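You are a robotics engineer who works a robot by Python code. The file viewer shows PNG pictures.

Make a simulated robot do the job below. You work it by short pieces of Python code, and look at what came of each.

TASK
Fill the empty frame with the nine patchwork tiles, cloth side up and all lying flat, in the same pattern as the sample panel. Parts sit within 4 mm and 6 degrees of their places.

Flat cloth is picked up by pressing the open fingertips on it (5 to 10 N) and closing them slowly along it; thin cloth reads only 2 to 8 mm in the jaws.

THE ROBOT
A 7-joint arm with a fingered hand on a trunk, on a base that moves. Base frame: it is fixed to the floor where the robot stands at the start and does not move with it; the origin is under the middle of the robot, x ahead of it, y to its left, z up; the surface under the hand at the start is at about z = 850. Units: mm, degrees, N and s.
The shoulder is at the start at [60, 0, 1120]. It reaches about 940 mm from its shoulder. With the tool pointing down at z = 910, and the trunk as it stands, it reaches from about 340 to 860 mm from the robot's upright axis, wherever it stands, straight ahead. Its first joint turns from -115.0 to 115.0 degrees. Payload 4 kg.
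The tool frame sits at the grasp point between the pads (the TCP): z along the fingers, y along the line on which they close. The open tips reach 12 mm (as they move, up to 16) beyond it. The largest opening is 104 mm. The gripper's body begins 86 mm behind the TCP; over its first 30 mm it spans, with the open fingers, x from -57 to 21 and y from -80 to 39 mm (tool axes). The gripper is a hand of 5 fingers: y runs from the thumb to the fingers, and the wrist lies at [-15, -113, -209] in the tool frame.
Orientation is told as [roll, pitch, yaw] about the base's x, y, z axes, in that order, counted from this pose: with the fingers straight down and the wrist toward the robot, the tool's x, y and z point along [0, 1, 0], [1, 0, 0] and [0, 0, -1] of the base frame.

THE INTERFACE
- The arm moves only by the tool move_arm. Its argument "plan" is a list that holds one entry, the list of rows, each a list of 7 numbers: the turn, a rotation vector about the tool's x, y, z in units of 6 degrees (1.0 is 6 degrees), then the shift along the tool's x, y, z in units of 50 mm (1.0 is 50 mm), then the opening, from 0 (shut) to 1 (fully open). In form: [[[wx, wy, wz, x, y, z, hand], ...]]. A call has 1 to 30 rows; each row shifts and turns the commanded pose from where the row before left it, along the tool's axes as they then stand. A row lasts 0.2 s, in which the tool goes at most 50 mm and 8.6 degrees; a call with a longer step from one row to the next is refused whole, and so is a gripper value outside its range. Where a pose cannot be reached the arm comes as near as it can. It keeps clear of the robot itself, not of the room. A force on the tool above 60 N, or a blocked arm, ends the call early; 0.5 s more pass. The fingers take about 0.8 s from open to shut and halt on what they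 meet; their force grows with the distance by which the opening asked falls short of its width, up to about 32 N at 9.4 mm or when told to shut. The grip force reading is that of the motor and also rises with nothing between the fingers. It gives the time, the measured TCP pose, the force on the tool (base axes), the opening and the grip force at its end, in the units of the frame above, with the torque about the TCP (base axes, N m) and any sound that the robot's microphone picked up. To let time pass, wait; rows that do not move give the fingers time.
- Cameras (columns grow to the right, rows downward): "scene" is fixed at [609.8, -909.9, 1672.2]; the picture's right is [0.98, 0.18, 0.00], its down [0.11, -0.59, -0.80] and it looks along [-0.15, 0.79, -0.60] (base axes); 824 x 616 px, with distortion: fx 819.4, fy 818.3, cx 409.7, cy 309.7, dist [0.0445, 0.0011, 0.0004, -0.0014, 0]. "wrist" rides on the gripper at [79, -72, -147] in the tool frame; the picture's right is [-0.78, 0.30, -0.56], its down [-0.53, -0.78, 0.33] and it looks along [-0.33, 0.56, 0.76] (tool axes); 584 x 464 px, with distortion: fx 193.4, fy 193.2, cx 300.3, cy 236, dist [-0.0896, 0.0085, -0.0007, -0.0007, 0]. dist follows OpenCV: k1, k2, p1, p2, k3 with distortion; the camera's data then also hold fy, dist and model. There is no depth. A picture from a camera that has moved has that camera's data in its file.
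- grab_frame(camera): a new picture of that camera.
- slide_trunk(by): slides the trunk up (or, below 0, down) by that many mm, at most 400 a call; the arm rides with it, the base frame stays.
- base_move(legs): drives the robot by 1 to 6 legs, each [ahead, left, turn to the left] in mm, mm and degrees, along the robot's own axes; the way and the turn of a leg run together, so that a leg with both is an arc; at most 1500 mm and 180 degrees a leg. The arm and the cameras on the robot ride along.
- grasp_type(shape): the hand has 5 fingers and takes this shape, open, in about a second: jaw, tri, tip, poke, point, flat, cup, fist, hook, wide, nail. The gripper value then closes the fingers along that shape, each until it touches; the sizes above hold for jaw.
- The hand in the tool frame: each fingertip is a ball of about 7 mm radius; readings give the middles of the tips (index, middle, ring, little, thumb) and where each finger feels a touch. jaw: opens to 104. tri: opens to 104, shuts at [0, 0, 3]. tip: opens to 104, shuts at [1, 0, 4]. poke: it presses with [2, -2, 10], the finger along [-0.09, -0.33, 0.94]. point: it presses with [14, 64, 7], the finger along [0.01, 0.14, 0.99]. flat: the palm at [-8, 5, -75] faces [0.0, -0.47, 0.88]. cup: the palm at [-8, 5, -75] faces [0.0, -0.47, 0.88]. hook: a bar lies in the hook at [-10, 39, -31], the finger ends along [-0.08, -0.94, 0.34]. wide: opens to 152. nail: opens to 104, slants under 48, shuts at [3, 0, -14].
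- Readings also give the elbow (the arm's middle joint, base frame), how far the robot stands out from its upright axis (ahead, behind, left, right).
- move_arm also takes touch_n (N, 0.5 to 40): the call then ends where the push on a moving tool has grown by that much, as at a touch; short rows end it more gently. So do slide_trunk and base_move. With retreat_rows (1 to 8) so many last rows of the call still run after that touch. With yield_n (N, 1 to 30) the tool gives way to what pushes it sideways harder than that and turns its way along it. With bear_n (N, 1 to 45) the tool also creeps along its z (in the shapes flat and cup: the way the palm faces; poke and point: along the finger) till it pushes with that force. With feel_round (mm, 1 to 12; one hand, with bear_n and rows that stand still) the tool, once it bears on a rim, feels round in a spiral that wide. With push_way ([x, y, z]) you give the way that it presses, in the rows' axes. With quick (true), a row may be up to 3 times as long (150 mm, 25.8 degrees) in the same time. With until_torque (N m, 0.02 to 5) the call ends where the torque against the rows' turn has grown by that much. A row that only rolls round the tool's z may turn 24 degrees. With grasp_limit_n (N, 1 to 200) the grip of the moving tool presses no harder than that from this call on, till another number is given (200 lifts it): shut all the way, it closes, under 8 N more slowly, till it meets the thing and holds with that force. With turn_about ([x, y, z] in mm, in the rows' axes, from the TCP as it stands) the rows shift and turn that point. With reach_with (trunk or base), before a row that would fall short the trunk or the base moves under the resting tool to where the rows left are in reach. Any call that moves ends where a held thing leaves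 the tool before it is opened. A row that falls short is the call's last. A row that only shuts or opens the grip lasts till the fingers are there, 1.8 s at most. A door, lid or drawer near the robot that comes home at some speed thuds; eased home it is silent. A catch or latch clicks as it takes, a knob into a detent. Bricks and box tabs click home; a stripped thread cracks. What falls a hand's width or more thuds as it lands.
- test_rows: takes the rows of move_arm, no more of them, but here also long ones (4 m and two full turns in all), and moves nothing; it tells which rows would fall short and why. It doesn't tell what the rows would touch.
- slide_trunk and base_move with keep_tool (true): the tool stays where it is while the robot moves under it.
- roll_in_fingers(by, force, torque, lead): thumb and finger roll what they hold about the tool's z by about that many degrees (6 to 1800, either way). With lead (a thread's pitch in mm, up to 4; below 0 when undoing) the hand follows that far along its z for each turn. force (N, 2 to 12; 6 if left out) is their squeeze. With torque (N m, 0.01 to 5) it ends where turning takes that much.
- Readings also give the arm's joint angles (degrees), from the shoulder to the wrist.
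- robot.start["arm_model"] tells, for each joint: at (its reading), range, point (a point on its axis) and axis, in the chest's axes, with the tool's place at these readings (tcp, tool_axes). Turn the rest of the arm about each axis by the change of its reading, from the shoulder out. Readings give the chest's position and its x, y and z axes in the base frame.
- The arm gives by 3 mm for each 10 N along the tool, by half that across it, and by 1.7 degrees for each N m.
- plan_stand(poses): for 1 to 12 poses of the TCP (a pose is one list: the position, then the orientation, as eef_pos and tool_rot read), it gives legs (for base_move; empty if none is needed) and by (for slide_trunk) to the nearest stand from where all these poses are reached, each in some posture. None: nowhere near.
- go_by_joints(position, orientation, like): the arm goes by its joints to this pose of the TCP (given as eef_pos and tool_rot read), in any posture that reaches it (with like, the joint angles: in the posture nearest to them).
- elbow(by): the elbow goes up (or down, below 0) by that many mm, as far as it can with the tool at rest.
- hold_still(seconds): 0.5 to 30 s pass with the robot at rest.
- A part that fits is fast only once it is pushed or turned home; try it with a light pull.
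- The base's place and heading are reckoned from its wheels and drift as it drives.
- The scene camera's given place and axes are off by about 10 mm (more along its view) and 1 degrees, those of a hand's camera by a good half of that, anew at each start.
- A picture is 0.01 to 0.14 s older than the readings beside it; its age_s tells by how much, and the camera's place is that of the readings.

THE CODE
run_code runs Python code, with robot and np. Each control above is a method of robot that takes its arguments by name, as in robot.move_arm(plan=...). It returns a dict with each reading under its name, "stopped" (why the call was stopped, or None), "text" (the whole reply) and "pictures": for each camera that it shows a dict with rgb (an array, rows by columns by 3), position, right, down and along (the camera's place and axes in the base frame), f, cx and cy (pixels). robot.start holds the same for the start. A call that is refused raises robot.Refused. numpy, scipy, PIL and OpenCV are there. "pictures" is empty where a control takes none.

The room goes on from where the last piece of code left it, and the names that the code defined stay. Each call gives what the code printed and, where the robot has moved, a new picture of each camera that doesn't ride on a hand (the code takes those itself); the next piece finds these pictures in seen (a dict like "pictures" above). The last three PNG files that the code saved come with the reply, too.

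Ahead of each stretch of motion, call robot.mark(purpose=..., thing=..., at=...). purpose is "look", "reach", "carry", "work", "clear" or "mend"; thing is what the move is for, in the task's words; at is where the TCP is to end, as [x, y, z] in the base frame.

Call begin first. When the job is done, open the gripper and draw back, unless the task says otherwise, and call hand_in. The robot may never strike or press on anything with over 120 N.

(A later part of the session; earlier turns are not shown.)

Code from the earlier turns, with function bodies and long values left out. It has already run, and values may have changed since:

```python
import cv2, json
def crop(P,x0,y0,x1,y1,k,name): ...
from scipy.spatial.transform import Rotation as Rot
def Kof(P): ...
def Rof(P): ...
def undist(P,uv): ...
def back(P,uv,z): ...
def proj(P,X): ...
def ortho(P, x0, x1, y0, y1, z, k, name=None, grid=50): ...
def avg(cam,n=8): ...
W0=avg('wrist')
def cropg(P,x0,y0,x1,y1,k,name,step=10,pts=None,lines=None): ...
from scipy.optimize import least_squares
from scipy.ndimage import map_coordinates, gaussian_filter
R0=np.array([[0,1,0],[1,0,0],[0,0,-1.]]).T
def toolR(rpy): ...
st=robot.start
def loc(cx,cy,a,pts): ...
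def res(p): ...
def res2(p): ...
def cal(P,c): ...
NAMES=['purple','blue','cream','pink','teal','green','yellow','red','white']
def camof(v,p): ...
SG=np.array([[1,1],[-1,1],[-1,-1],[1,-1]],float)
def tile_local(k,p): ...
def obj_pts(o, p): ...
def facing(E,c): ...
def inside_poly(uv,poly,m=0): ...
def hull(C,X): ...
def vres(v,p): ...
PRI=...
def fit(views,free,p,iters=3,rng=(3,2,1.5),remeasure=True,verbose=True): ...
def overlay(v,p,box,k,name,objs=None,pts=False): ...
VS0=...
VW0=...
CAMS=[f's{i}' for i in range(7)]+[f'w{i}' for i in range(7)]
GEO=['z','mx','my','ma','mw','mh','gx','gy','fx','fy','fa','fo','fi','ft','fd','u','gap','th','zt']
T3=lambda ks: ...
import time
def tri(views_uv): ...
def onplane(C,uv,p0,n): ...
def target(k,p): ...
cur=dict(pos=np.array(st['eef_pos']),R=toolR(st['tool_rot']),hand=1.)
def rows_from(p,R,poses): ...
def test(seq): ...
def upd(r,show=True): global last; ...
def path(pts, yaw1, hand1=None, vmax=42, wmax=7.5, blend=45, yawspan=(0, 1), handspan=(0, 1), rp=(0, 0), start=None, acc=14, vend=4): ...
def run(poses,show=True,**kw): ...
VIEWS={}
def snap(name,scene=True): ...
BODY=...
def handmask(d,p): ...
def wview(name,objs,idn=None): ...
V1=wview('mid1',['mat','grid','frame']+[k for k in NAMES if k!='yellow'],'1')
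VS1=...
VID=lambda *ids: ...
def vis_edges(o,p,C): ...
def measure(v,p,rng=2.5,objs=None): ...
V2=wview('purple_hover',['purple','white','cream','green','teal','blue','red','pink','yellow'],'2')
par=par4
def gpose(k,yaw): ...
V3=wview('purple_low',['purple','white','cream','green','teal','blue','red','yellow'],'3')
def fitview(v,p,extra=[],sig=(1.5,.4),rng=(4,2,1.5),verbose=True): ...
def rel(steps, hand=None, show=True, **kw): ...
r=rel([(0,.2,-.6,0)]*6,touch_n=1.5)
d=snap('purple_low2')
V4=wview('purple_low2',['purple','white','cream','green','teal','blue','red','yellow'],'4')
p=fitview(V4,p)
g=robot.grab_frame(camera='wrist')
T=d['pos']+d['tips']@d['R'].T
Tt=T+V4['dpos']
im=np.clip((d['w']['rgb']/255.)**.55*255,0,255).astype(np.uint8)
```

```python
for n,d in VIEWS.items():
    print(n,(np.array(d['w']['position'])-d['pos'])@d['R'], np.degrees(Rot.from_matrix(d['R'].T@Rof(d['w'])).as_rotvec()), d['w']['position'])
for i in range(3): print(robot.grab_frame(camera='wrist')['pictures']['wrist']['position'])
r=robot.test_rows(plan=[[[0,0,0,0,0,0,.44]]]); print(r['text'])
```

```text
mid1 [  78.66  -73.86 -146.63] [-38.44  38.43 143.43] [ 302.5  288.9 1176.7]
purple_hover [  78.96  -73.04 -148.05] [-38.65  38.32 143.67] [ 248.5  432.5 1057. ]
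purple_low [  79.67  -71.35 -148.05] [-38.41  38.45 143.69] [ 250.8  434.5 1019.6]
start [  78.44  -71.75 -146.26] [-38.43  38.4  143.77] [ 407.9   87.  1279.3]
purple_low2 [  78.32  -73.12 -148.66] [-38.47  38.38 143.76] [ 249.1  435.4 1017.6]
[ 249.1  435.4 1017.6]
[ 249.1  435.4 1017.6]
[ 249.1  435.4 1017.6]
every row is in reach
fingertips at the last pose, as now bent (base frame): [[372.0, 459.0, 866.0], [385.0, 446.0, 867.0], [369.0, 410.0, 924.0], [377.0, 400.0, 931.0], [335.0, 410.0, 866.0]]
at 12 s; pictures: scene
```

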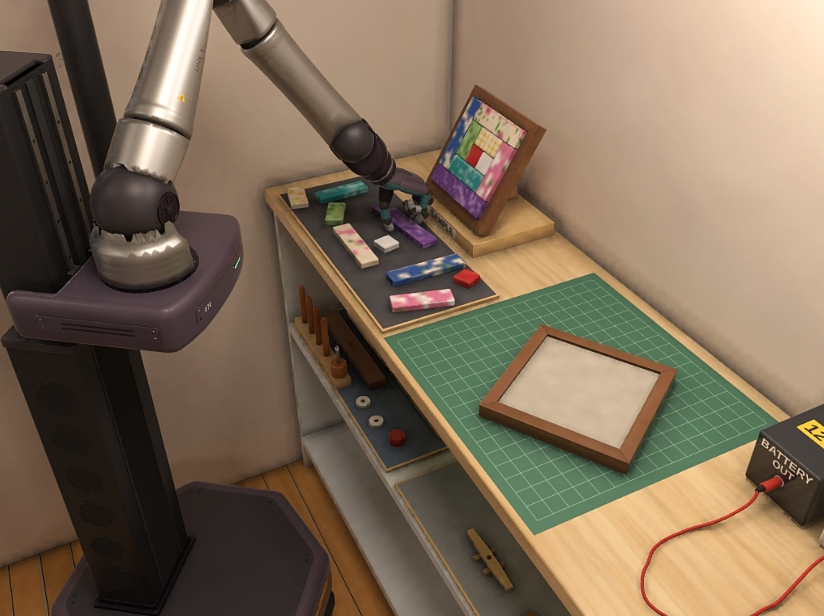

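```python
CT_p=np.array([78.9,-72.3,-147.3]); CT_R=Rot.from_rotvec(np.radians([-38.48,38.40,143.67])).as_matrix()
def fuse(d):
    if d.get('fused'): return
    Rc=Rof(d['w']); Rt=Rc@CT_R.T; pt=np.array(d['w']['position'])-Rt@CT_p
    R=Rot.from_rotvec(.3*Rot.from_matrix(d['R']@Rt.T).as_rotvec()).as_matrix()@Rt; pos=.5*(pt+d['pos'])
    d['pos_read']=d['pos']; d['pos']=pos; d['R']=R; Rc=R@CT_R
    d['w']['position']=pos+R@CT_p; d['w']['right'],d['w']['down'],d['w']['along']=Rc[:,0],Rc[:,1],Rc[:,2]; d['fused']=True
VIEWS['start']['tips']=np.array(st['fingertips'])
for d in VIEWS.values(): fuse(d)
def camof(v,p):
    pre='s' if v['cam']=='scene' else 'w'
    P=v['P']
    if 'id' in v:
        pos,R=toolof(v,p); Rc=R@CT_R; P=dict(P); P['position']=pos+R@CT_p; P['right'],P['down'],P['along']=Rc[:,0],Rc[:,1],Rc[:,2]
    return cal(P,[p[f'{pre}{i}'] for i in range(7)])
def toolof(v,p):
    d=VIEWS[v['name']]; e=np.array([p.get(f"v{v['id']}_{i}",0.) for i in range(6)])
    return d['pos']+e[:3],Rot.from_rotvec(np.radians(e[3:])).as_matrix()@d['R']
def box_of(o,p):
    k=o.split('@')[0]; L,Wd=tile_local(k,p); z0=(p['zt'] if '@' not in o else p['ft']-p['fd'])+p.get(o+'_dz',0.)
    R=Rot.from_euler('xyz',[p.get(o+'_r',0.),p.get(o+'_p',0.),p[o+'_a']],degrees=True).as_matrix()
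    return np.array([p[o+'_x'],p[o+'_y'],z0+p['th']/2]),R,np.array([L,Wd,p['th']/2])
_op=obj_pts if '_op' not in globals() else _op
def obj_pts(o,p,r=0.):
    if o in('mat','grid','frame'): return _op(o,p)
    c,R,h=box_of(o,p); h=h-r
    t=c+np.c_[SG*h[:2],[h[2]]*4]@R.T; b=c+np.c_[SG*h[:2],[-h[2]]*4]@R.T
    return np.concatenate([np.stack([t,np.roll(t,-1,0)],1),np.stack([b,np.roll(b,-1,0)],1)])
def edge_pts(o,p,cpos,idx,t):
    if o in('mat','grid','frame'):
        E=_op(o,p)[idx]; return E[:,0]+(E[:,1]-E[:,0])*t[:,None]
    r=p['rr']; EE=obj_pts(o,p,r); E=EE[idx]; e=E[:,1]-E[:,0]; X=E[:,0]+e*t[:,None]; e=e/np.linalg.norm(e,axis=1)[:,None]
    up=EE[0,0]-EE[4,0]; up/=np.linalg.norm(up); ns=np.cross(e,up); b=(ns+np.where(idx<4,1,-1)[:,None]*up)/2**.5
    vd=cpos-X; m=np.cross(e,vd); m/=np.linalg.norm(m,axis=1)[:,None]; m*=np.sign((m*b).sum(1))[:,None]
    fa=(ns*vd).sum(1)/np.linalg.norm(vd,axis=1); crease=(idx<4)&(fa>.12)
    m[(idx<4)&(fa>0)&~crease]=ns[(idx<4)&(fa>0)&~crease]
    return X+r*np.where(crease[:,None],b,m)
def vres(v,p):
    C=camof(v,p); R=[]
    for o,M in v['meas']:
        idx=M[:,0].astype(int); X=edge_pts(o,p,C['position'],idx,M[:,1])
        R.append(((proj(C,X)-M[:,2:4])*M[:,4:6]).sum(1)*(0.6 if o in('grid','mat') else 1.)/.5)
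    for vw,ii,uv,sd in v.get('tp',[]):
        pos,Rt=toolof(vw,p); R.append((proj(C,pos+VIEWS[vw['name']]['tips'][ii]@Rt.T)-uv).ravel()/sd)
    return np.concatenate(R) if R else np.zeros(0)
def measure(v,p,rng=2.5,objs=None):
    C=camof(v,p); im=v['P']['rgb'].astype(np.float32); H,Wd=im.shape[:2]
    out=[]; cpos=np.array(C['position']); RC=Rof(C); hulls={}
    for o2 in v['objs']+v.get('occ',[]):
        if o2 in('mat','grid'): continue
        E2=obj_pts(o2,p)[:8]; X2=(E2[:,:1]+(E2[:,1:]-E2[:,:1])*np.linspace(0,1,6)[None,:,None]).reshape(-1,3); q2=(X2-cpos)@RC
        ok=(q2[:,2]>10)&(np.hypot(q2[:,0],q2[:,1])<2.9*q2[:,2])
        if ok.sum()>3: hulls[o2]=hull(C,X2[ok])
    def occluded(X,o):
        bad=np.zeros(len(X),bool)
        for o2 in hulls:
            if o2==o or o2=='frame': continue
            cen,B,hs=box_of(o2,p); hs=hs+[.1,.1,-.8]
            a=(cpos-cen)@B; dd=(X-cpos)@B; dd[np.abs(dd)<1e-9]=1e-9
            t1=(-hs-a)/dd; t2=(hs-a)/dd; tn=np.minimum(t1,t2).max(1); tf=np.maximum(t1,t2).min(1)
            bad|=(tn<tf)&(tn<1.0)
        if '@' in o:   # hidden behind the frame's rim
            t=(p['ft']+.5-cpos[2])/(X[:,2]-cpos[2]); Y=cpos+(X-cpos)*t[:,None]; a=np.radians(p['fa'])
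            l=(Y[:,:2]-[p['fx'],p['fy']])@np.array([[np.cos(a),-np.sin(a)],[np.sin(a),np.cos(a)]])
            bad|=(t<1)&(np.abs(l).max(1)>p['fi']-1.5)
        return bad
    for o in (objs or v['objs']):
        E=obj_pts(o,p); rows=[]; vis=vis_edges(o,p,C)
        for i in vis:
            if (o,i) in v.get('skip',()): continue
            A,B=E[i]
            ts=np.linspace(0,1,41); X=A+(B-A)*ts[:,None]; q=(X-cpos)@RC; ok=(q[:,2]>10)&(np.hypot(q[:,0],q[:,1])<2.6*q[:,2])
            if ok.sum()<2: continue
            Lp=np.linalg.norm(np.diff(proj(C,X[ok]),axis=0),axis=1).sum()*41/ok.sum()
            if Lp<3.5: continue
            if o=='grid':
                n=16 if i<16 else 15; ts=(np.arange(n)+.5)/n
            else:
                m=min(.5,2./Lp); n=max(1,int((Lp-4)/2.5)+1); ts=np.linspace(m,1-m,n) if n>1 else np.array([.5])
            X=edge_pts(o,p,cpos,np.full(len(ts),i),ts); q=(X-cpos)@RC; ok=(q[:,2]>10)&(np.hypot(q[:,0],q[:,1])<2.6*q[:,2])
            uv=proj(C,X); tg=proj(C,X+(B-A)*1e-3)-uv; tg/=np.linalg.norm(tg,axis=1)[:,None]; nn=np.c_[-tg[:,1],tg[:,0]]
            ok&=(uv[:,0]>4)&(uv[:,0]<Wd-5)&(uv[:,1]>4)&(uv[:,1]<H-5)
            for poly in v.get('mask',[]): ok&=~inside_poly(uv,poly,2)
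            if o in('mat','grid'):
                for h in hulls.values(): ok&=~inside_poly(uv,h,3)
            else:
                ok&=~occluded(X,o)
                for o2,h in hulls.items():
                    if o2!=o and o2!='frame' and (o=='frame' or o2.endswith('@h')): ok&=~inside_poly(uv,h,2)
            rr=np.full(len(ts),float(rng))
            if o not in('mat','grid'):
                j=i+4 if (i//4)%2==0 else i-4
                if j in vis:
                    hp=np.abs(((proj(C,edge_pts(o,p,cpos,np.full(len(ts),j),ts))-uv)*nn).sum(1))
                    rr=np.minimum(rr,np.where(hp<.6,rng,np.maximum(hp*.48,.9)))
                    if o!='frame': ok&=(hp>3.)|((hp<.6)&(i<4))
            for t,a,n_,g,r in zip(ts[ok],uv[ok],nn[ok],tg[ok],rr[ok]):
                m=int(np.ceil(r/.25)); s=np.arange(-m-6,m+7)*.25
                pts=a+s[:,None,None]*n_+np.array([-1,0,1.])[None,:,None]*g
                pr=np.stack([map_coordinates(im[...,c],[pts[...,1],pts[...,0]],order=1).mean(1) for c in range(3)],1)
                sc=np.zeros(len(s))
                if o=='grid':
                    y=pr.mean(1); sc[5:-5]=2*y[5:-5]-y[:-10]-y[10:]; thr=10
                else:
                    sc[3:-3]=np.linalg.norm(pr[6:]-pr[:-6],axis=1); thr=11
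                sc=gaussian_filter(sc,.8); j=6+np.argmax(sc[6:-6])
                if j<=6 or j>=len(s)-7 or sc[j]<thr: continue
                dd=(sc[j-1]-sc[j+1])/(2*(sc[j-1]-2*sc[j]+sc[j+1])-1e-9)
                rows.append(np.r_[i,t,a+(s[j]+.25*dd)*n_,n_])
        if rows: out.append((o,np.array(rows)))
    return out
def deps(v,k):
    if k[0]=='v' and k[-2]=='_' and k[-1].isdigit():
        i=k[1:-2]; return v.get('id')==i or any(t[0]['id']==i for t in v.get('tp',[]))
    if k in CAMS: return (k[0]=='s')==(v['cam']=='scene')
    if '_' in k: return k.rsplit('_',1)[0] in v['objs']
    return True
def fit(views,free,p,rng=(2,1.5),verbose=True,sig=(.6,.08),pri={}):
    p=dict(p); PR=dict(PRI); PR.update(pri)
    for k in free:
        p.setdefault(k,0.)
        if k[0]=='v' and k[-1].isdigit() and k not in PR: PR[k]=(0,sig[0] if int(k[-1])<3 else sig[1])
    for r_ in rng:
        if r_:
            for v in views: v['meas']=measure(v,p,r_)
        x0=np.array([p[k] for k in free])
        for it in range(4):
            H=np.zeros((len(free),)*2); g=np.zeros(len(free))
            for v in views:
                r0=vres(v,p); J=np.zeros((len(r0),len(free)))
                if not len(r0): continue
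                for j,k in enumerate(free):
                    if deps(v,k): q=dict(p); q[k]+=1e-3; J[:,j]=(vres(v,q)-r0)/1e-3
                w=1/(1+(r0/1.5)**2) if it>0 else 1/np.sqrt(1+r0**2); H+=J.T@(J*w[:,None]); g+=J.T@(w*r0)
            for j,k in enumerate(free):
                m,s=PR.get(k,(x0[j],20.)); H[j,j]+=1/s**2; g[j]+=(p[k]-m)/s**2
            dx=-np.linalg.solve(H,g)
            for j,k in enumerate(free): p[k]=float(p[k]+dx[j])
            if np.abs(dx).max()<.02: break
    sd=np.sqrt(np.diag(np.linalg.inv(H)))
    if verbose:
        print(', '.join(f'{k}={p[k]:.2f}({s:.2f})' for k,s in zip(free,sd) if k[0]!='v'))
        print('rms',[(len(vres(v,p)),round(float(np.median(np.abs(vres(v,p)))*.74),2)) for v in views])
        for v in views:
            if 'id' in v and f"v{v['id']}_0" in free: print('  view',v['name'],toolof(v,p)[0],np.array([p[k] for k in VID(v['id'])]))
    return p
VW0['tp']=[(VW0,[0,1,2,4],np.array([[319,226.5],[329,234],[341,239.5],[292.3,329]]),.5)]
VS0['tp']=[(VW0,[2,4],np.array([[476.5,232],[389.7,216]]),.6)]
V1['tp']=[(V1,[0,1,4],np.array([[312.2,242.2],[323.7,250],[300,301.5]]),.5)]
VS1['tp']=[(V1,[1,4],np.array([[431,195.5],[390.8,198.7]]),.6),(V4,[1,4],np.array([[418.3,219.8],[389.6,227.3]]),.6)]
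V4['tp']=[(V4,[0,1,4],np.array([[311.2,244.8],[323,252.6],[301.3,298.6]]),.5)]
p={k:v for k,v in par.items() if k[0]!='v'}; p.update(rr=1.5,th=11.5,zt=861.5,gap=.6)
ALLV=[VS0,VS1,VW0,V1,V2,V3,V4]
t0=time.time(); par5=fit(ALLV,CAMS+GEO+['rr']+T3(NAMES)+VID(*'01234'),p,rng=(2.5,1.5,1.5),pri={'rr':(1.5,.7)}); print(time.time()-t0)
```

```text
s0=8.27(2.10), s1=4.14(0.93), s2=-22.42(4.22), s3=0.05(0.04), s4=0.06(0.08), s5=0.50(0.06), s6=0.40(0.25), w0=-10.33(0.29), w1=0.28(0.34), w2=-24.07(0.67), w3=0.32(0.07), w4=-0.18(0.05), w5=-0.00(0.08), w6=0.84(0.14), z=852.05(0.56), mx=686.69(0.82), my=42.64(0.72), ma=36.76(0.09), mw=209.57(0.39), mh=220.02(0.39), gx=25.91(0.05), gy=25.32(0.05), fx=701.09(0.86), fy=1.75(0.76), fa=-20.66(0.10), fo=109.69(0.21), fi=90.76(0.19), ft=875.25(0.55), fd=4.45(0.17), u=35.81(0.06), gap=0.81(0.05), th=10.97(0.09), zt=861.74(0.52), rr=0.90(0.10), purple_x=356.85(0.47), purple_y=429.81(0.38), purple_a=-45.05(0.11), blue_x=426.48(0.46), blue_y=279.12(0.36), blue_a=-144.61(0.12), cream_x=282.44(0.44), cream_y=339.36(0.38), cream_a=-54.40(0.10), pink_x=434.98(0.50), pink_y=185.50(0.40), pink_a=21.20(0.19), teal_x=208.01(0.59), teal_y=534.78(0.56), teal_a=39.06(0.10), green_x=217.77(0.51), green_y=446.72(0.47), green_a=-81.29(0.11), yellow_x=123.27(0.62), yellow_y=496.25(0.61), yellow_a=116.18(0.22), red_x=501.38(0.51), red_y=264.51(0.43), red_a=60.71(0.75), white_x=339.09(0.43), white_y=353.08(0.35), white_a=47.79(0.27)
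rms [(1416, 0.15), (192, 0.43), (801, 0.17), (698, 0.25), (898, 0.22), (843, 0.21), (849, 0.22)]
  view start [ 479.69    8.35 1133.32] [-0.43  0.24  0.59  0.09  0.1   0.1 ]
  view mid1 [ 403.57  254.3  1029.37] [ 0.39  0.43  0.26  0.03 -0.01  0.08]
  view purple_hover [355.69 427.84 909.6 ] [-0.32 -0.44  0.05  0.01 -0.09 -0.07]
  view purple_low [358.02 429.77 871.75] [-0.51  0.28 -0.8  -0.02 -0.02 -0.09]
  view purple_low2 [357.78 430.87 870.15] [ 0.82 -0.49 -0.09 -0.01 -0.03 -0.02]
38.780576944351196
at 12 s; pictures: none, as the robot has not moved
```

```python
par=par5
def setcur(v,p):
    pos,R=toolof(v,p); cur['pos']=pos.copy(); cur['R']=R.copy(); cur['rpy']=Rot.from_matrix(R@R0.T).as_euler('xyz',degrees=True)
setcur(V4,par); print(cur['pos'],cur['rpy'])
c,R=gpose('purple',par['purple_a']+90)
p0=cur['pos'].copy(); tgt=np.array([c[0],c[1],874.2])
poses=[(p0+(tgt-p0)*.6,R,.43),(tgt,R,.40),(tgt,R,0.)]
r=run(poses,grasp_limit_n=8); print(r['text'])
d=snap('purple_grip')
cropg(d['w'],215,195,385,335,8,'a.png');cropg(d['s'],365,195,445,260,15,'b.png');
```

```text
[357.78 430.87 870.15] [-0.2  -0.3  44.93]
t 13.6 pos [356.6, 430.3, 873.6] rot [0.2, 0.3, 44.9] F [-0.8, 0.1, -0.3] gap 33.3 grip 7.9 stop None
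  tips [[8.2, 23.0, 4.1], [-9.1, 22.8, 3.2], [-25.5, -7.6, -58.0], [-35.7, -7.7, -64.2], [-0.2, -23.7, 2.9]] joints [-77.9, 44.2, -26.9, 108.6, -52.9, -9.3, 73.9]
   {'touch': [[7.8, 17.6, 3.4], [-8.6, 18.2, 2.1], None, None, [-0.3, -19.0, 2.9]], "joints allow a turn about the tool's z of": [180.0, -350.0]}
  rows 3 err [ 0.07 -0.04 -0.6 ] [-0.07  0.35 -0.05]
time_s: 13.6
eef_pos: [356.6, 430.3, 873.6]
tool_rot: [0.2, 0.3, 44.9]
wrist_force: [-0.8, 0.1, -0.3]
moment: [0.02, 0.01, 0.0]
finger_gap: 33.3
grip_force: 7.9
shape: tri
fingertips: [[8.2, 23.0, 4.1], [-9.1, 22.8, 3.2], [-25.5, -7.6, -58.0], [-35.7, -7.7, -64.2], [-0.2, -23.7, 2.9]]
touch: [[7.8, 17.6, 3.4], [-8.6, 18.2, 2.1], -, -, [-0.3, -19.0, 2.9]]
joint angles: [-77.9, 44.2, -26.9, 108.6, -52.9, -9.3, 73.9]
elbow: [112.1, 239.9, 1367.7]
joints allow a turn about the tool's z of: [180.0, -350.0]
trunk travel left (down, up): [-700.0, 290.0]
robot x, y, heading: [-1.4, 1.2, -0.1]
stands out: [416.0, 276.0, 479.0, 276.0]
chest position: [0.1, 3.5, 1119.1]
chest axes: [[1.0, 0.0, -0.0007], [0.0, 1.0, -0.0022], [0.0007, 0.0022, 1.0]]
at 14 s; pictures: scene, a.png, b.png
```

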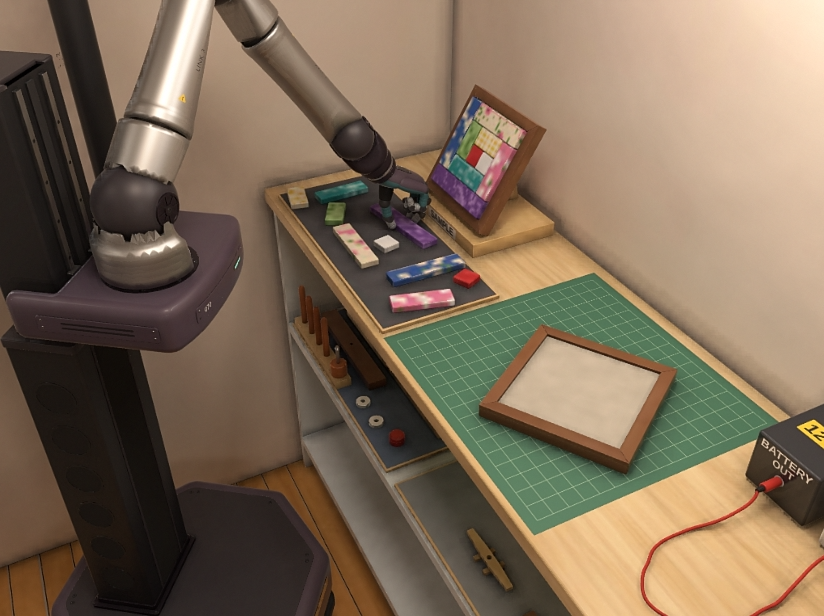

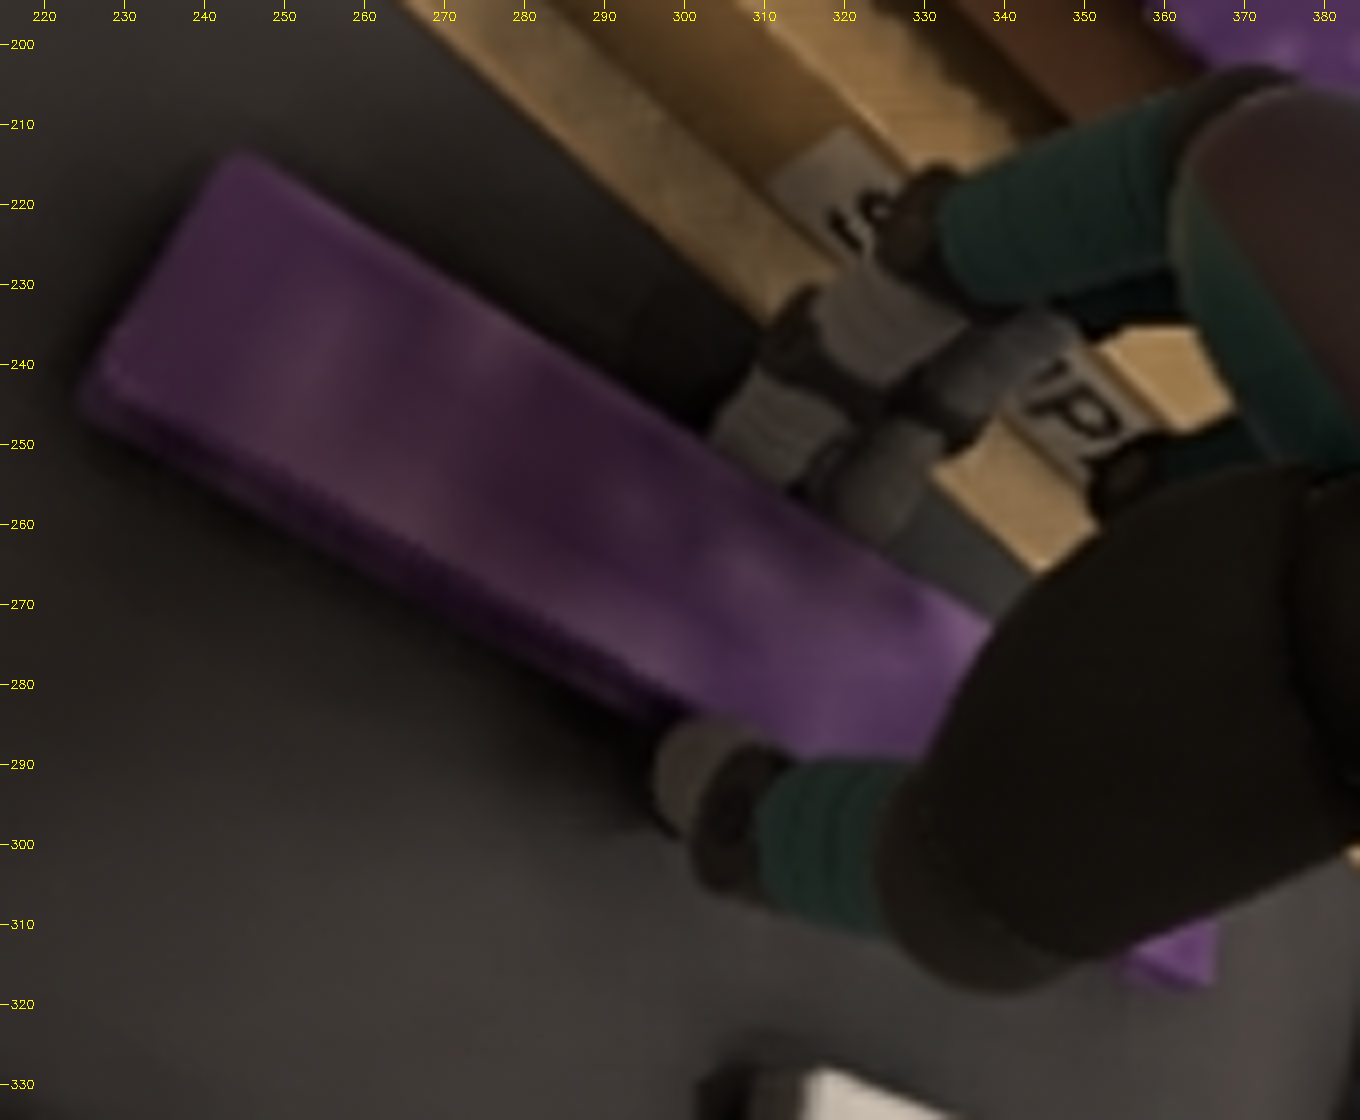

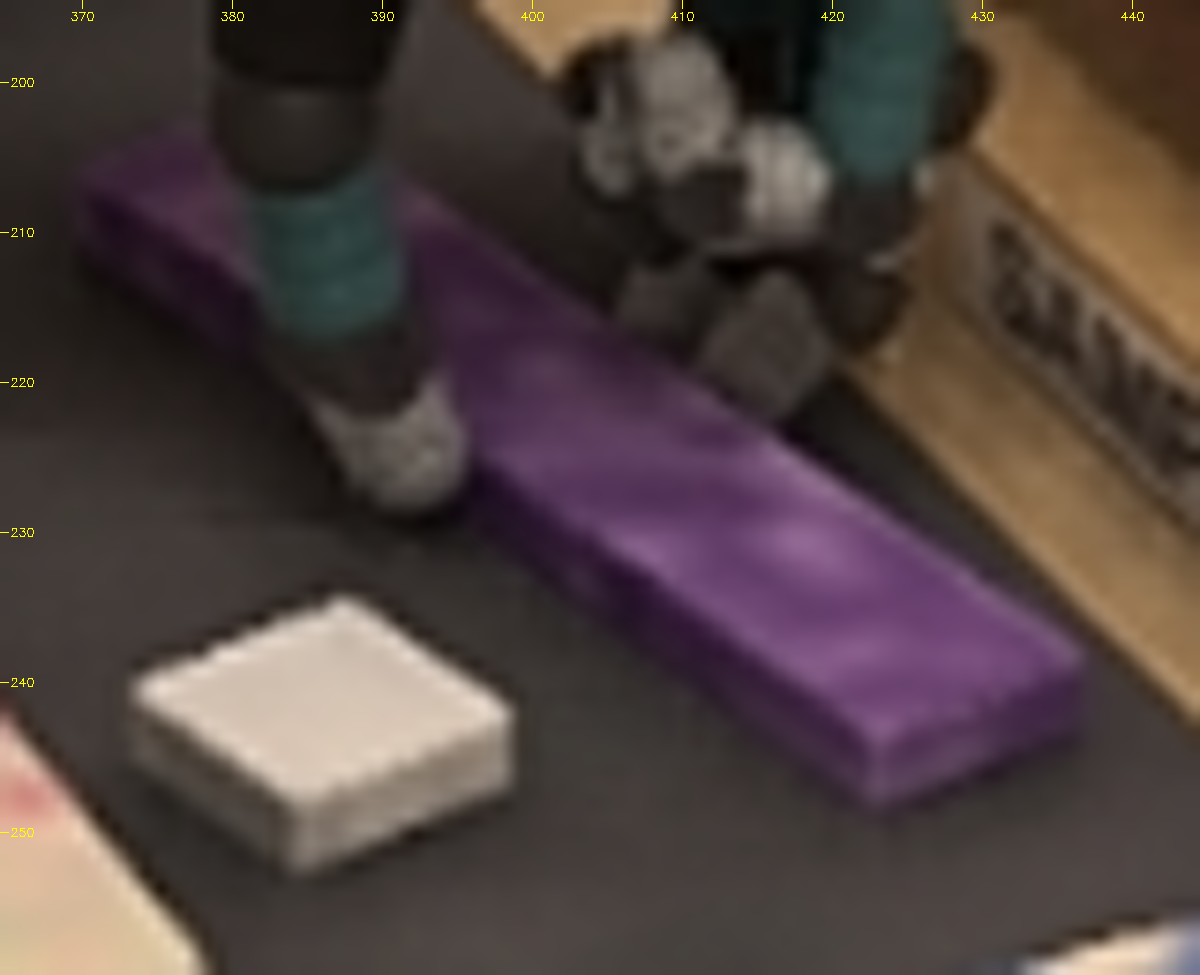

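```python
def snap(name,scene=True):
    d=dict(w=avg('wrist',8),pos=np.array(last['eef_pos'],float),R=toolR(last['tool_rot']),tips=cur['tips'].copy())
    if scene: d['s']=avg('scene',3)
    fuse(d); VIEWS[name]=d
    cur['pos']=d['pos'].copy(); cur['R']=d['R'].copy(); cur['rpy']=Rot.from_matrix(d['R']@R0.T).as_euler('xyz',degrees=True)
    return d
fuse(VIEWS['purple_grip'])
cur['pos']=tgt.copy(); cur['R']=R.copy(); cur['rpy']=np.array([0,0,par['purple_a']+90])
X,Y,A=target('purple',par)
robot.mark(purpose='carry',thing='purple patchwork tile',at=[X,Y,885])
x,y=cur['pos'][:2]
r=run(path([(x,y,935),(X,Y,945),(X,Y,903)],A+90,0.,blend=35,yawspan=(.08,.9),acc=10))
d=snap('purple_over'); crop(d['w'],0,0,584,464,2.2,'a.png');cropg(d['s'],465,310,695,485,5,'b.png');
```

```text
t 19.2 pos [677.9, -64.1, 901.8] rot [0.2, 0.0, 69.2] F [-0.8, -0.4, -0.6] gap 32.1 grip 8.1 stop None
  tips [[8.1, 22.5, 3.9], [-8.9, 22.9, 2.9], [-25.1, -3.7, -65.9], [-37.1, -6.5, -70.2], [-0.2, -23.7, 2.9]] joints [44.5, 84.3, 78.2, 57.2, -44.7, 65.7, -67.3]
   {'touch': [[7.9, 19.2, 3.4], [-9.2, 18.8, 3.0], None, None, [-0.5, -18.2, 3.9]], "joints allow a turn about the tool's z of": [210.0, -40.0]}
  rows 21 err [ 2.08  1.16 -1.2 ] [ 0.07  0.19 -0.14]
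at 19 s; pictures: scene, a.png, b.png
```

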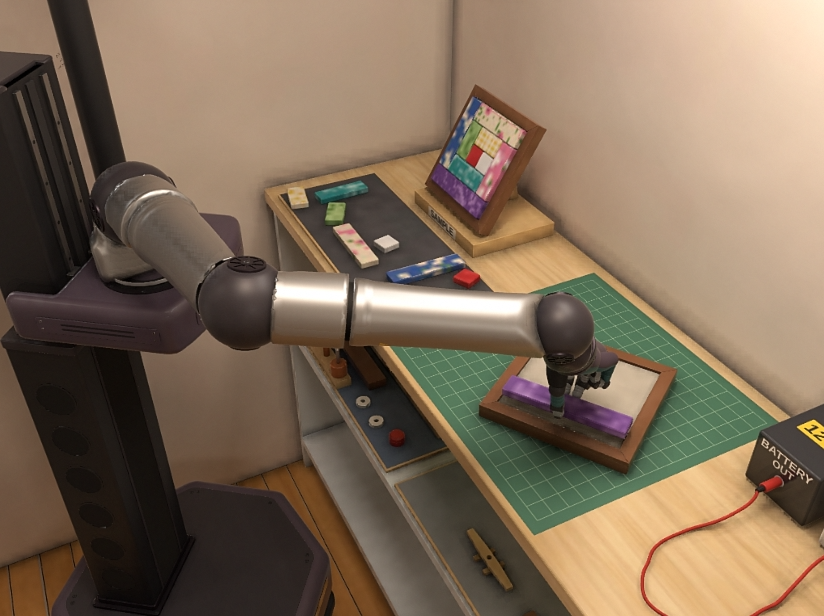

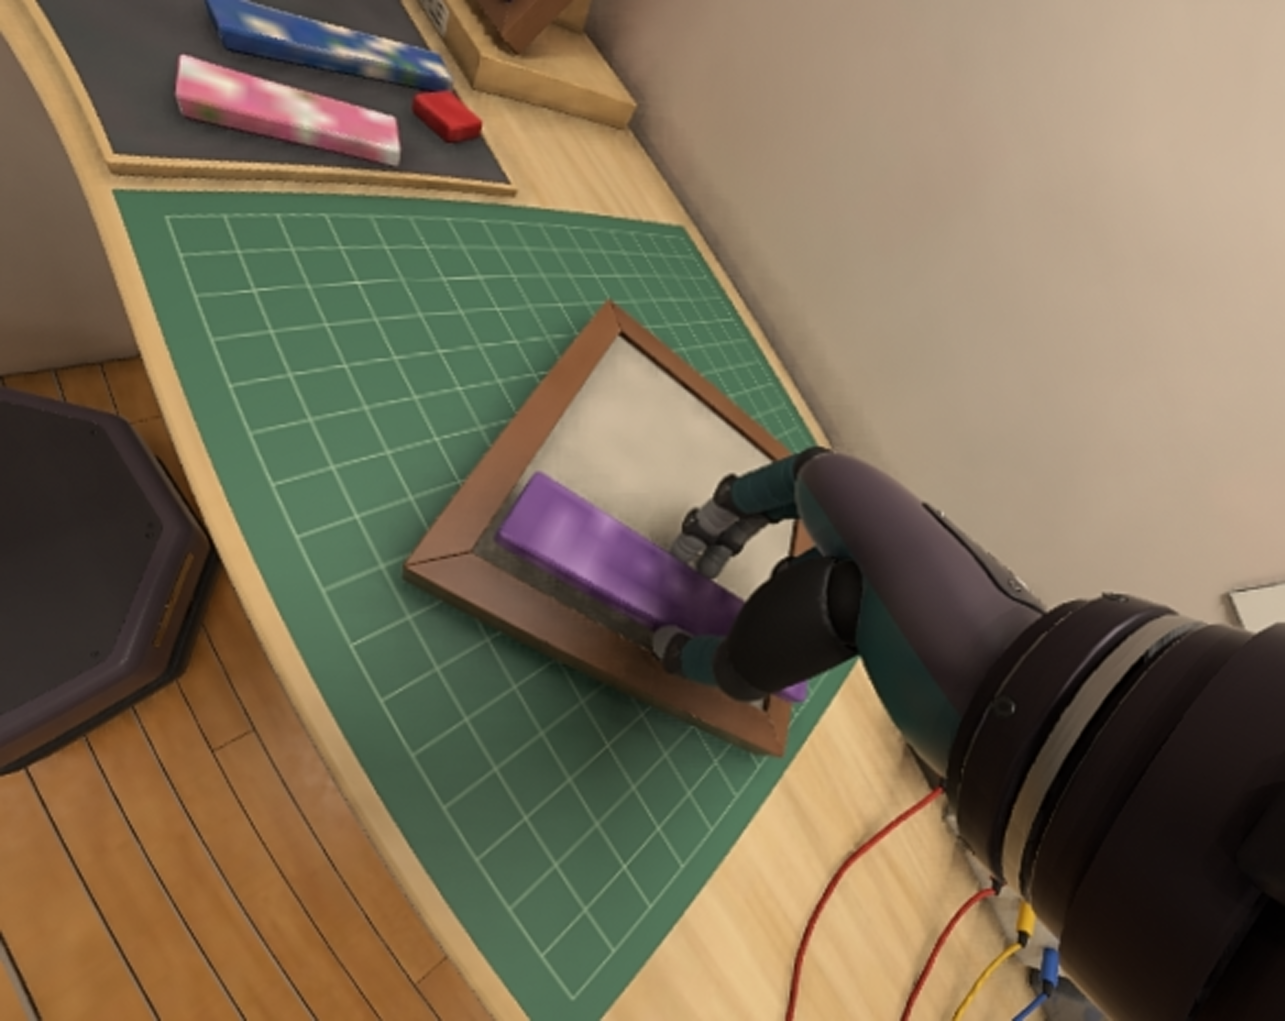

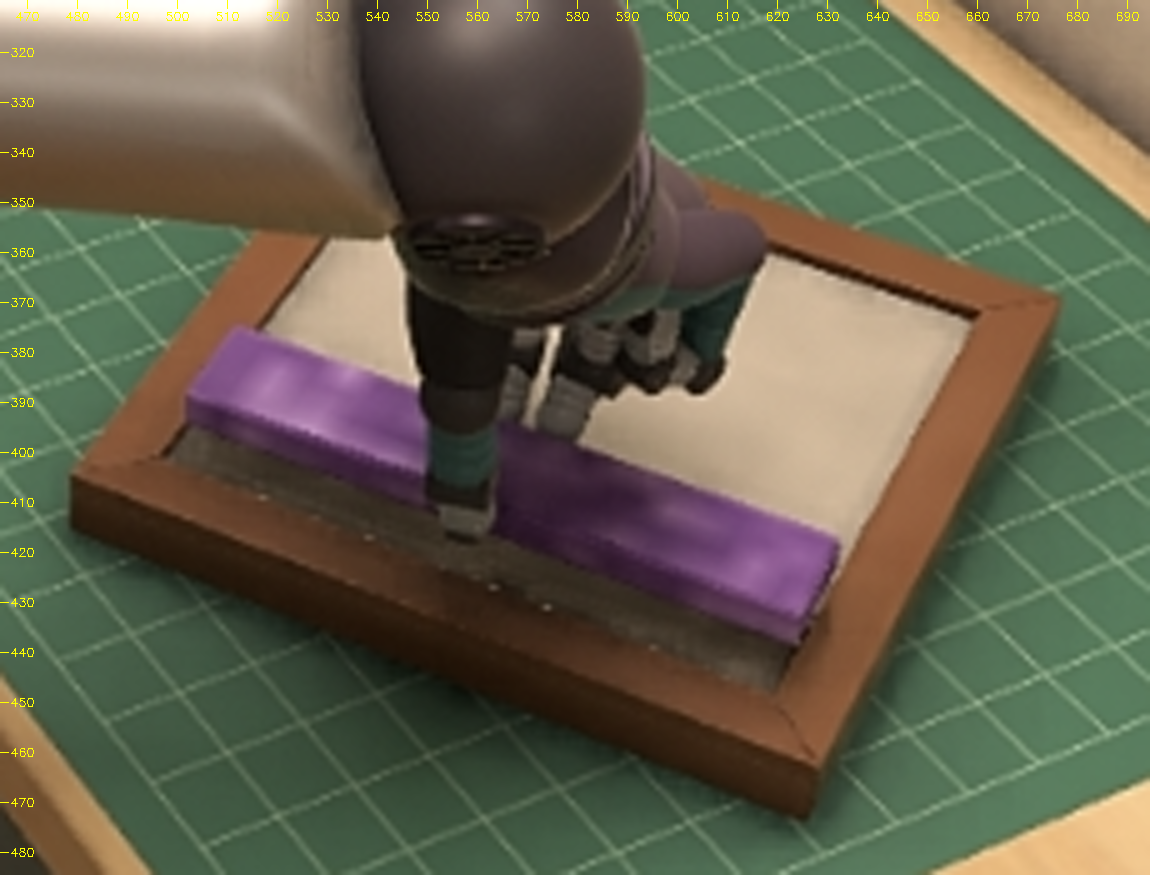

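```python
V5=wview('purple_over',['mat','grid','frame','purple@h','pink','blue','red'],'5')
VS5=dict(cam='scene',P=VIEWS['purple_over']['s'],objs=['purple@h'],mask=[[(545,350),(620,350),(612,392),(586,402),(566,400),(566,420),(548,420)]])
p=dict(par); d=VIEWS['purple_over']
def sethand(p,k,pos,yaw,off=(-.6,-.4),gz=874.2):
    R=toolR([0,0,yaw]); c=pos+R@np.array([off[0],off[1],0]); o=k+'@h'
    p[o+'_x'],p[o+'_y']=c[:2]; p[o+'_a']=yaw-90; p[o+'_dz']=pos[2]-(gz-p['zt'])-(p['ft']-p['fd']); p[o+'_r']=0.; p[o+'_p']=0.
sethand(p,'purple',d['pos'],cur['rpy'][2])
H6=lambda o:[o+s for s in('_x','_y','_a','_dz','_r','_p')]
p=fit([V5,VS5],VID('5')+H6('purple@h'),p,rng=(4,2.5,1.5),sig=(1.5,.3),pri={'purple@h_r':(0,1.)})
overlay(V5,p,(160,110,410,370),5,'a.png',objs=['frame','purple@h','mat']); overlay(VS5,p,(470,350,660,480),7,'b.png',objs=['purple@h','frame']);
```

```text
purple@h_x=679.79(0.34), purple@h_y=-62.18(0.36), purple@h_a=-18.56(0.33), purple@h_dz=17.02(0.37), purple@h_r=-1.84(0.30), purple@h_p=1.14(0.34)
rms [(1069, 0.29), (113, 0.29)]
  view purple_over [678.28 -62.68 903.44] [ 0.89  1.45  0.77 -0.17  0.23  0.21]
at 19 s; pictures: a.png, b.png
```

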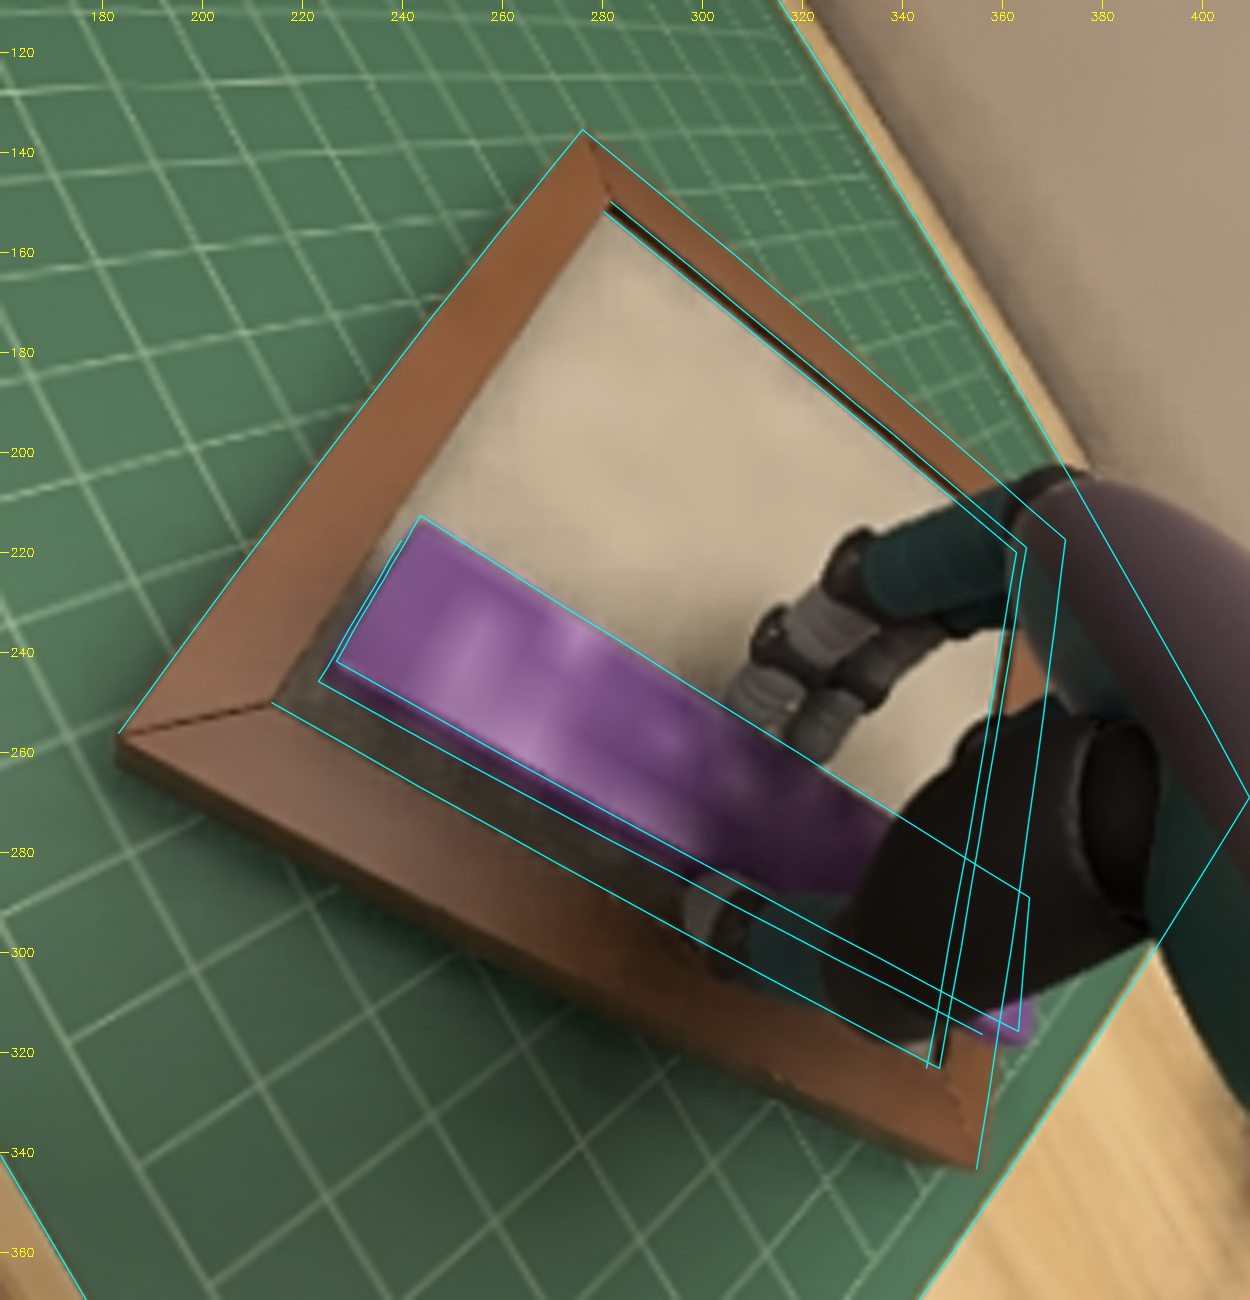

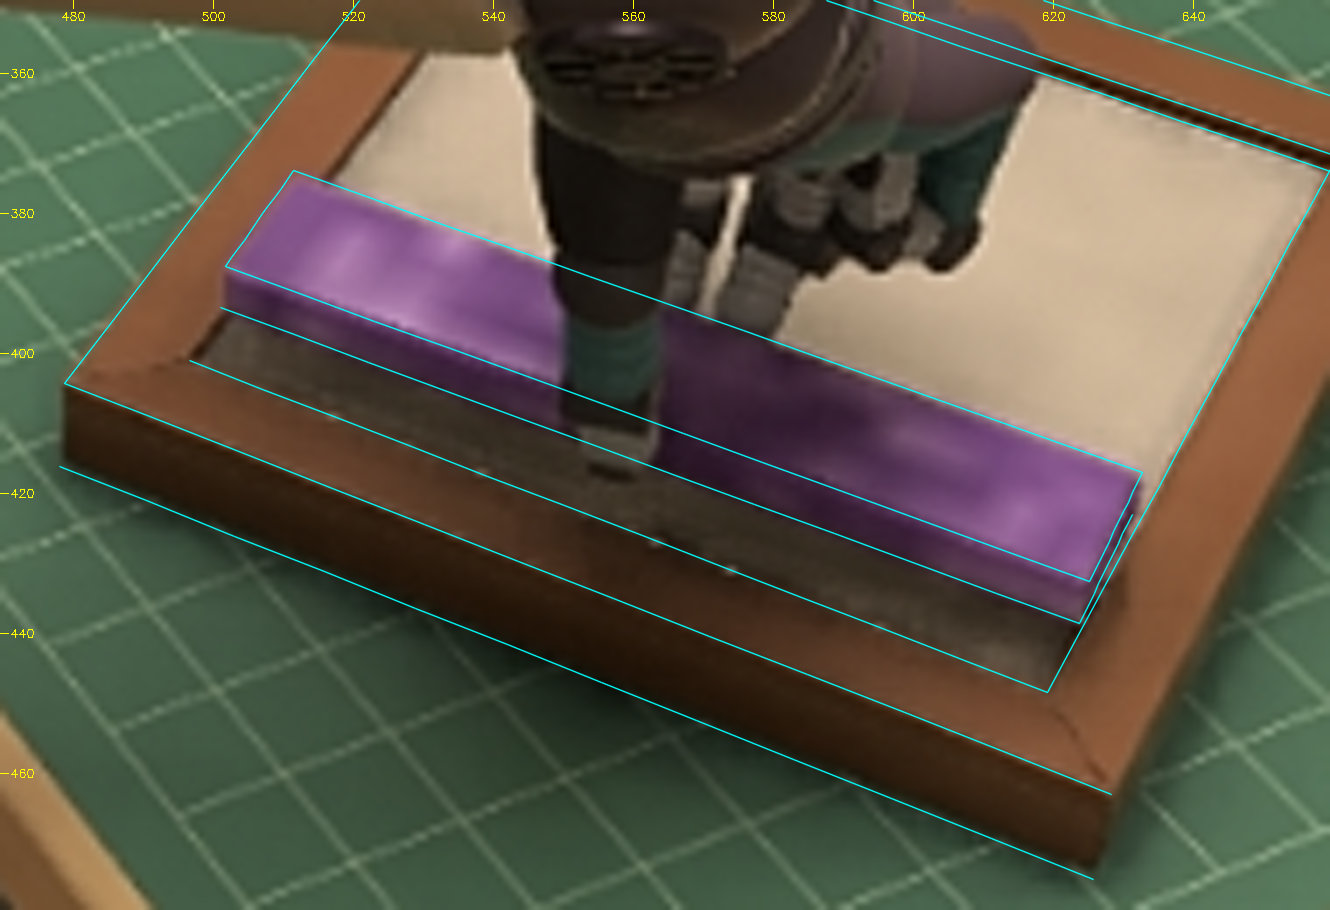

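```python
def cal(P,c):
    R=Rof(P); Q=dict(P); Q['position']=np.array(P['position'])+R@np.array(c[:3])
    R2=R@Rot.from_rotvec(np.radians(c[3:6])).as_matrix()
    Q['right'],Q['down'],Q['along']=R2[:,0],R2[:,1],R2[:,2]
    if len(c)>6: Q['f']=P['f']*(1+c[6]/100); Q['fy']=P['fy']*(1+c[6]/100)
    if len(c)>7:
        Q['cx']=P['cx']+c[7]; Q['cy']=P['cy']+c[8]; Q['dist']=np.array(P['dist'])+np.array([c[9],c[10],0,0,0])/100
    return Q
def camof(v,p):
    pre='s' if v['cam']=='scene' else 'w'
    P=v['P']
    if 'id' in v:
        pos,R=toolof(v,p); Rc=R@CT_R; P=dict(P); P['position']=pos+R@CT_p; P['right'],P['down'],P['along']=Rc[:,0],Rc[:,1],Rc[:,2]
    return cal(P,[p.get(f'{pre}{i}',0.) for i in range(11)])
CAMS=[f's{i}' for i in range(11)]+[f'w{i}' for i in range(11)]
PRI.update(w6=(0,1.),w7=(0,2.),w8=(0,2.),w9=(0,1.),w10=(0,.2),s7=(0,2.),s8=(0,2.),s9=(0,1.),s10=(0,.1))
BODY2=[(361,212),(372,203),(400,213),(440,234),(478,270),(520,268),(590,280),(590,470),(480,470),(478,425),(430,377),(428,345),(410,331),(391,297),(352,313),(340,318),(326,314),(322,295),(335,272),(349,259),(352,248),(362,245)]
def handmask(d,p):
    C=cal(d['w'],[p.get(f'w{i}',0.) for i in range(11)]); T=d['pos']+d['tips']@d['R'].T; uv=proj(C,T)
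    circ=lambda c,r:[(c[0]+r*np.cos(a),c[1]+r*np.sin(a)) for a in np.linspace(0,6.28,16)]
    H=lambda pts:cv2.convexHull(np.array(pts,np.float32))[:,0]
    o=(uv[4][1]-291.5)
    return [BODY2 if o<3 else BODY,H(circ(uv[0],6.5)+circ(uv[1],6.5)+circ((333,222),9)+circ((372,215),13)+circ((345,238),7)),H(circ(uv[4],8)+circ(uv[4]+[7,5],10)+circ((338,303+o*.4),15))]
V5['mask']=handmask(VIEWS['purple_over'],p)
for v in (VS0,): v['skip']=[('frame',i) for i in range(4,8)]
for v in (VW0,V1,V5): v['skip']=[('frame',i) for i in range(4,8)]
p['purple@h_a']=-20.; p['purple@h_p']=0.; p['purple@h_r']=0.
p=fit([V5,VS5],H6('purple@h')[:4],p,rng=(3,),verbose=False)
t0=time.time()
par6=fit(ALLV+[V5,VS5],CAMS+GEO+['rr']+T3(NAMES)+VID(*'012345')+H6('purple@h'),p,rng=(2.5,1.5,1.5),pri={'rr':(1.5,.7),'purple@h_r':(0,1.)},sig=(.6,.1)); print(time.time()-t0)
overlay(V5,par6,(200,190,390,350),7,'a.png',objs=['frame','purple@h'],pts=True); overlay(VS5,par6,(485,360,645,460),9,'b.png',objs=['purple@h','frame'],pts=True);
```

```text
s0=4.42(1.39), s1=2.18(0.92), s2=-15.67(4.04), s3=-0.04(0.13), s4=0.07(0.12), s5=0.55(0.04), s6=-0.24(0.27), s7=-2.03(1.62), s8=0.02(1.82), s9=0.27(0.62), s10=0.00(0.10), w0=-10.40(0.32), w1=-0.45(0.35), w2=-24.63(0.70), w3=0.48(0.09), w4=-0.08(0.09), w5=0.02(0.06), w6=1.08(0.16), w7=0.19(0.35), w8=-1.14(0.28), w9=-0.13(0.04), w10=0.03(0.01), z=851.51(0.48), mx=686.34(0.55), my=42.23(0.47), ma=36.64(0.06), mw=209.76(0.28), mh=219.34(0.27), gx=25.97(0.04), gy=25.24(0.03), fx=700.15(0.57), fy=0.01(0.49), fa=-20.77(0.07), fo=109.70(0.15), fi=90.70(0.13), ft=876.23(0.49), fd=4.56(0.14), u=35.81(0.05), gap=0.78(0.05), th=10.88(0.08), zt=861.46(0.46), rr=0.77(0.10), purple_x=357.13(0.44), purple_y=429.79(0.38), purple_a=-45.09(0.09), blue_x=426.65(0.41), blue_y=278.83(0.33),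 blue_a=-144.69(0.10), cream_x=282.64(0.42), cream_y=339.38(0.38), cream_a=-54.46(0.07), pink_x=435.29(0.42), pink_y=185.13(0.33), pink_a=21.14(0.15), teal_x=208.17(0.53), teal_y=535.01(0.52), teal_a=38.99(0.08), green_x=217.95(0.48), green_y=446.90(0.46), green_a=-81.30(0.09), yellow_x=123.49(0.57), yellow_y=496.60(0.57), yellow_a=115.97(0.23), red_x=501.67(0.42), red_y=263.94(0.35), red_a=60.69(0.65), white_x=339.36(0.41), white_y=352.99(0.35), white_a=47.69(0.26), purple@h_x=678.44(0.59), purple@h_y=-64.73(0.53), purple@h_a=-20.04(0.16), purple@h_dz=18.11(0.30), purple@h_r=-2.43(0.30), purple@h_p=-0.28(0.18)
rms [(1351, 0.1), (191, 0.42), (768, 0.13), (674, 0.2), (898, 0.21), (843, 0.22), (851, 0.23), (1146, 0.13), (111, 0.27)]
  view start [ 479.6     7.97 1134.01] [-0.52 -0.14  1.28  0.13  0.11  0.07]
  view mid1 [ 403.27  254.43 1029.78] [ 0.09  0.55  0.67 -0.01 -0.08  0.05]
  view purple_hover [355.79 427.73 909.37] [-0.22 -0.55 -0.18  0.01 -0.12 -0.07]
  view purple_low [358.21 429.6  871.37] [-0.31  0.11 -1.18 -0.02 -0.02 -0.09]
  view purple_low2 [357.98 430.7  869.77] [ 1.02 -0.65 -0.47 -0.01 -0.04 -0.02]
  view purple_over [677.3  -63.44 902.55] [-0.09  0.69 -0.12 -0.03  0.07  0.06]
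60.11955523490906
at 19 s; pictures: a.png, b.png
```

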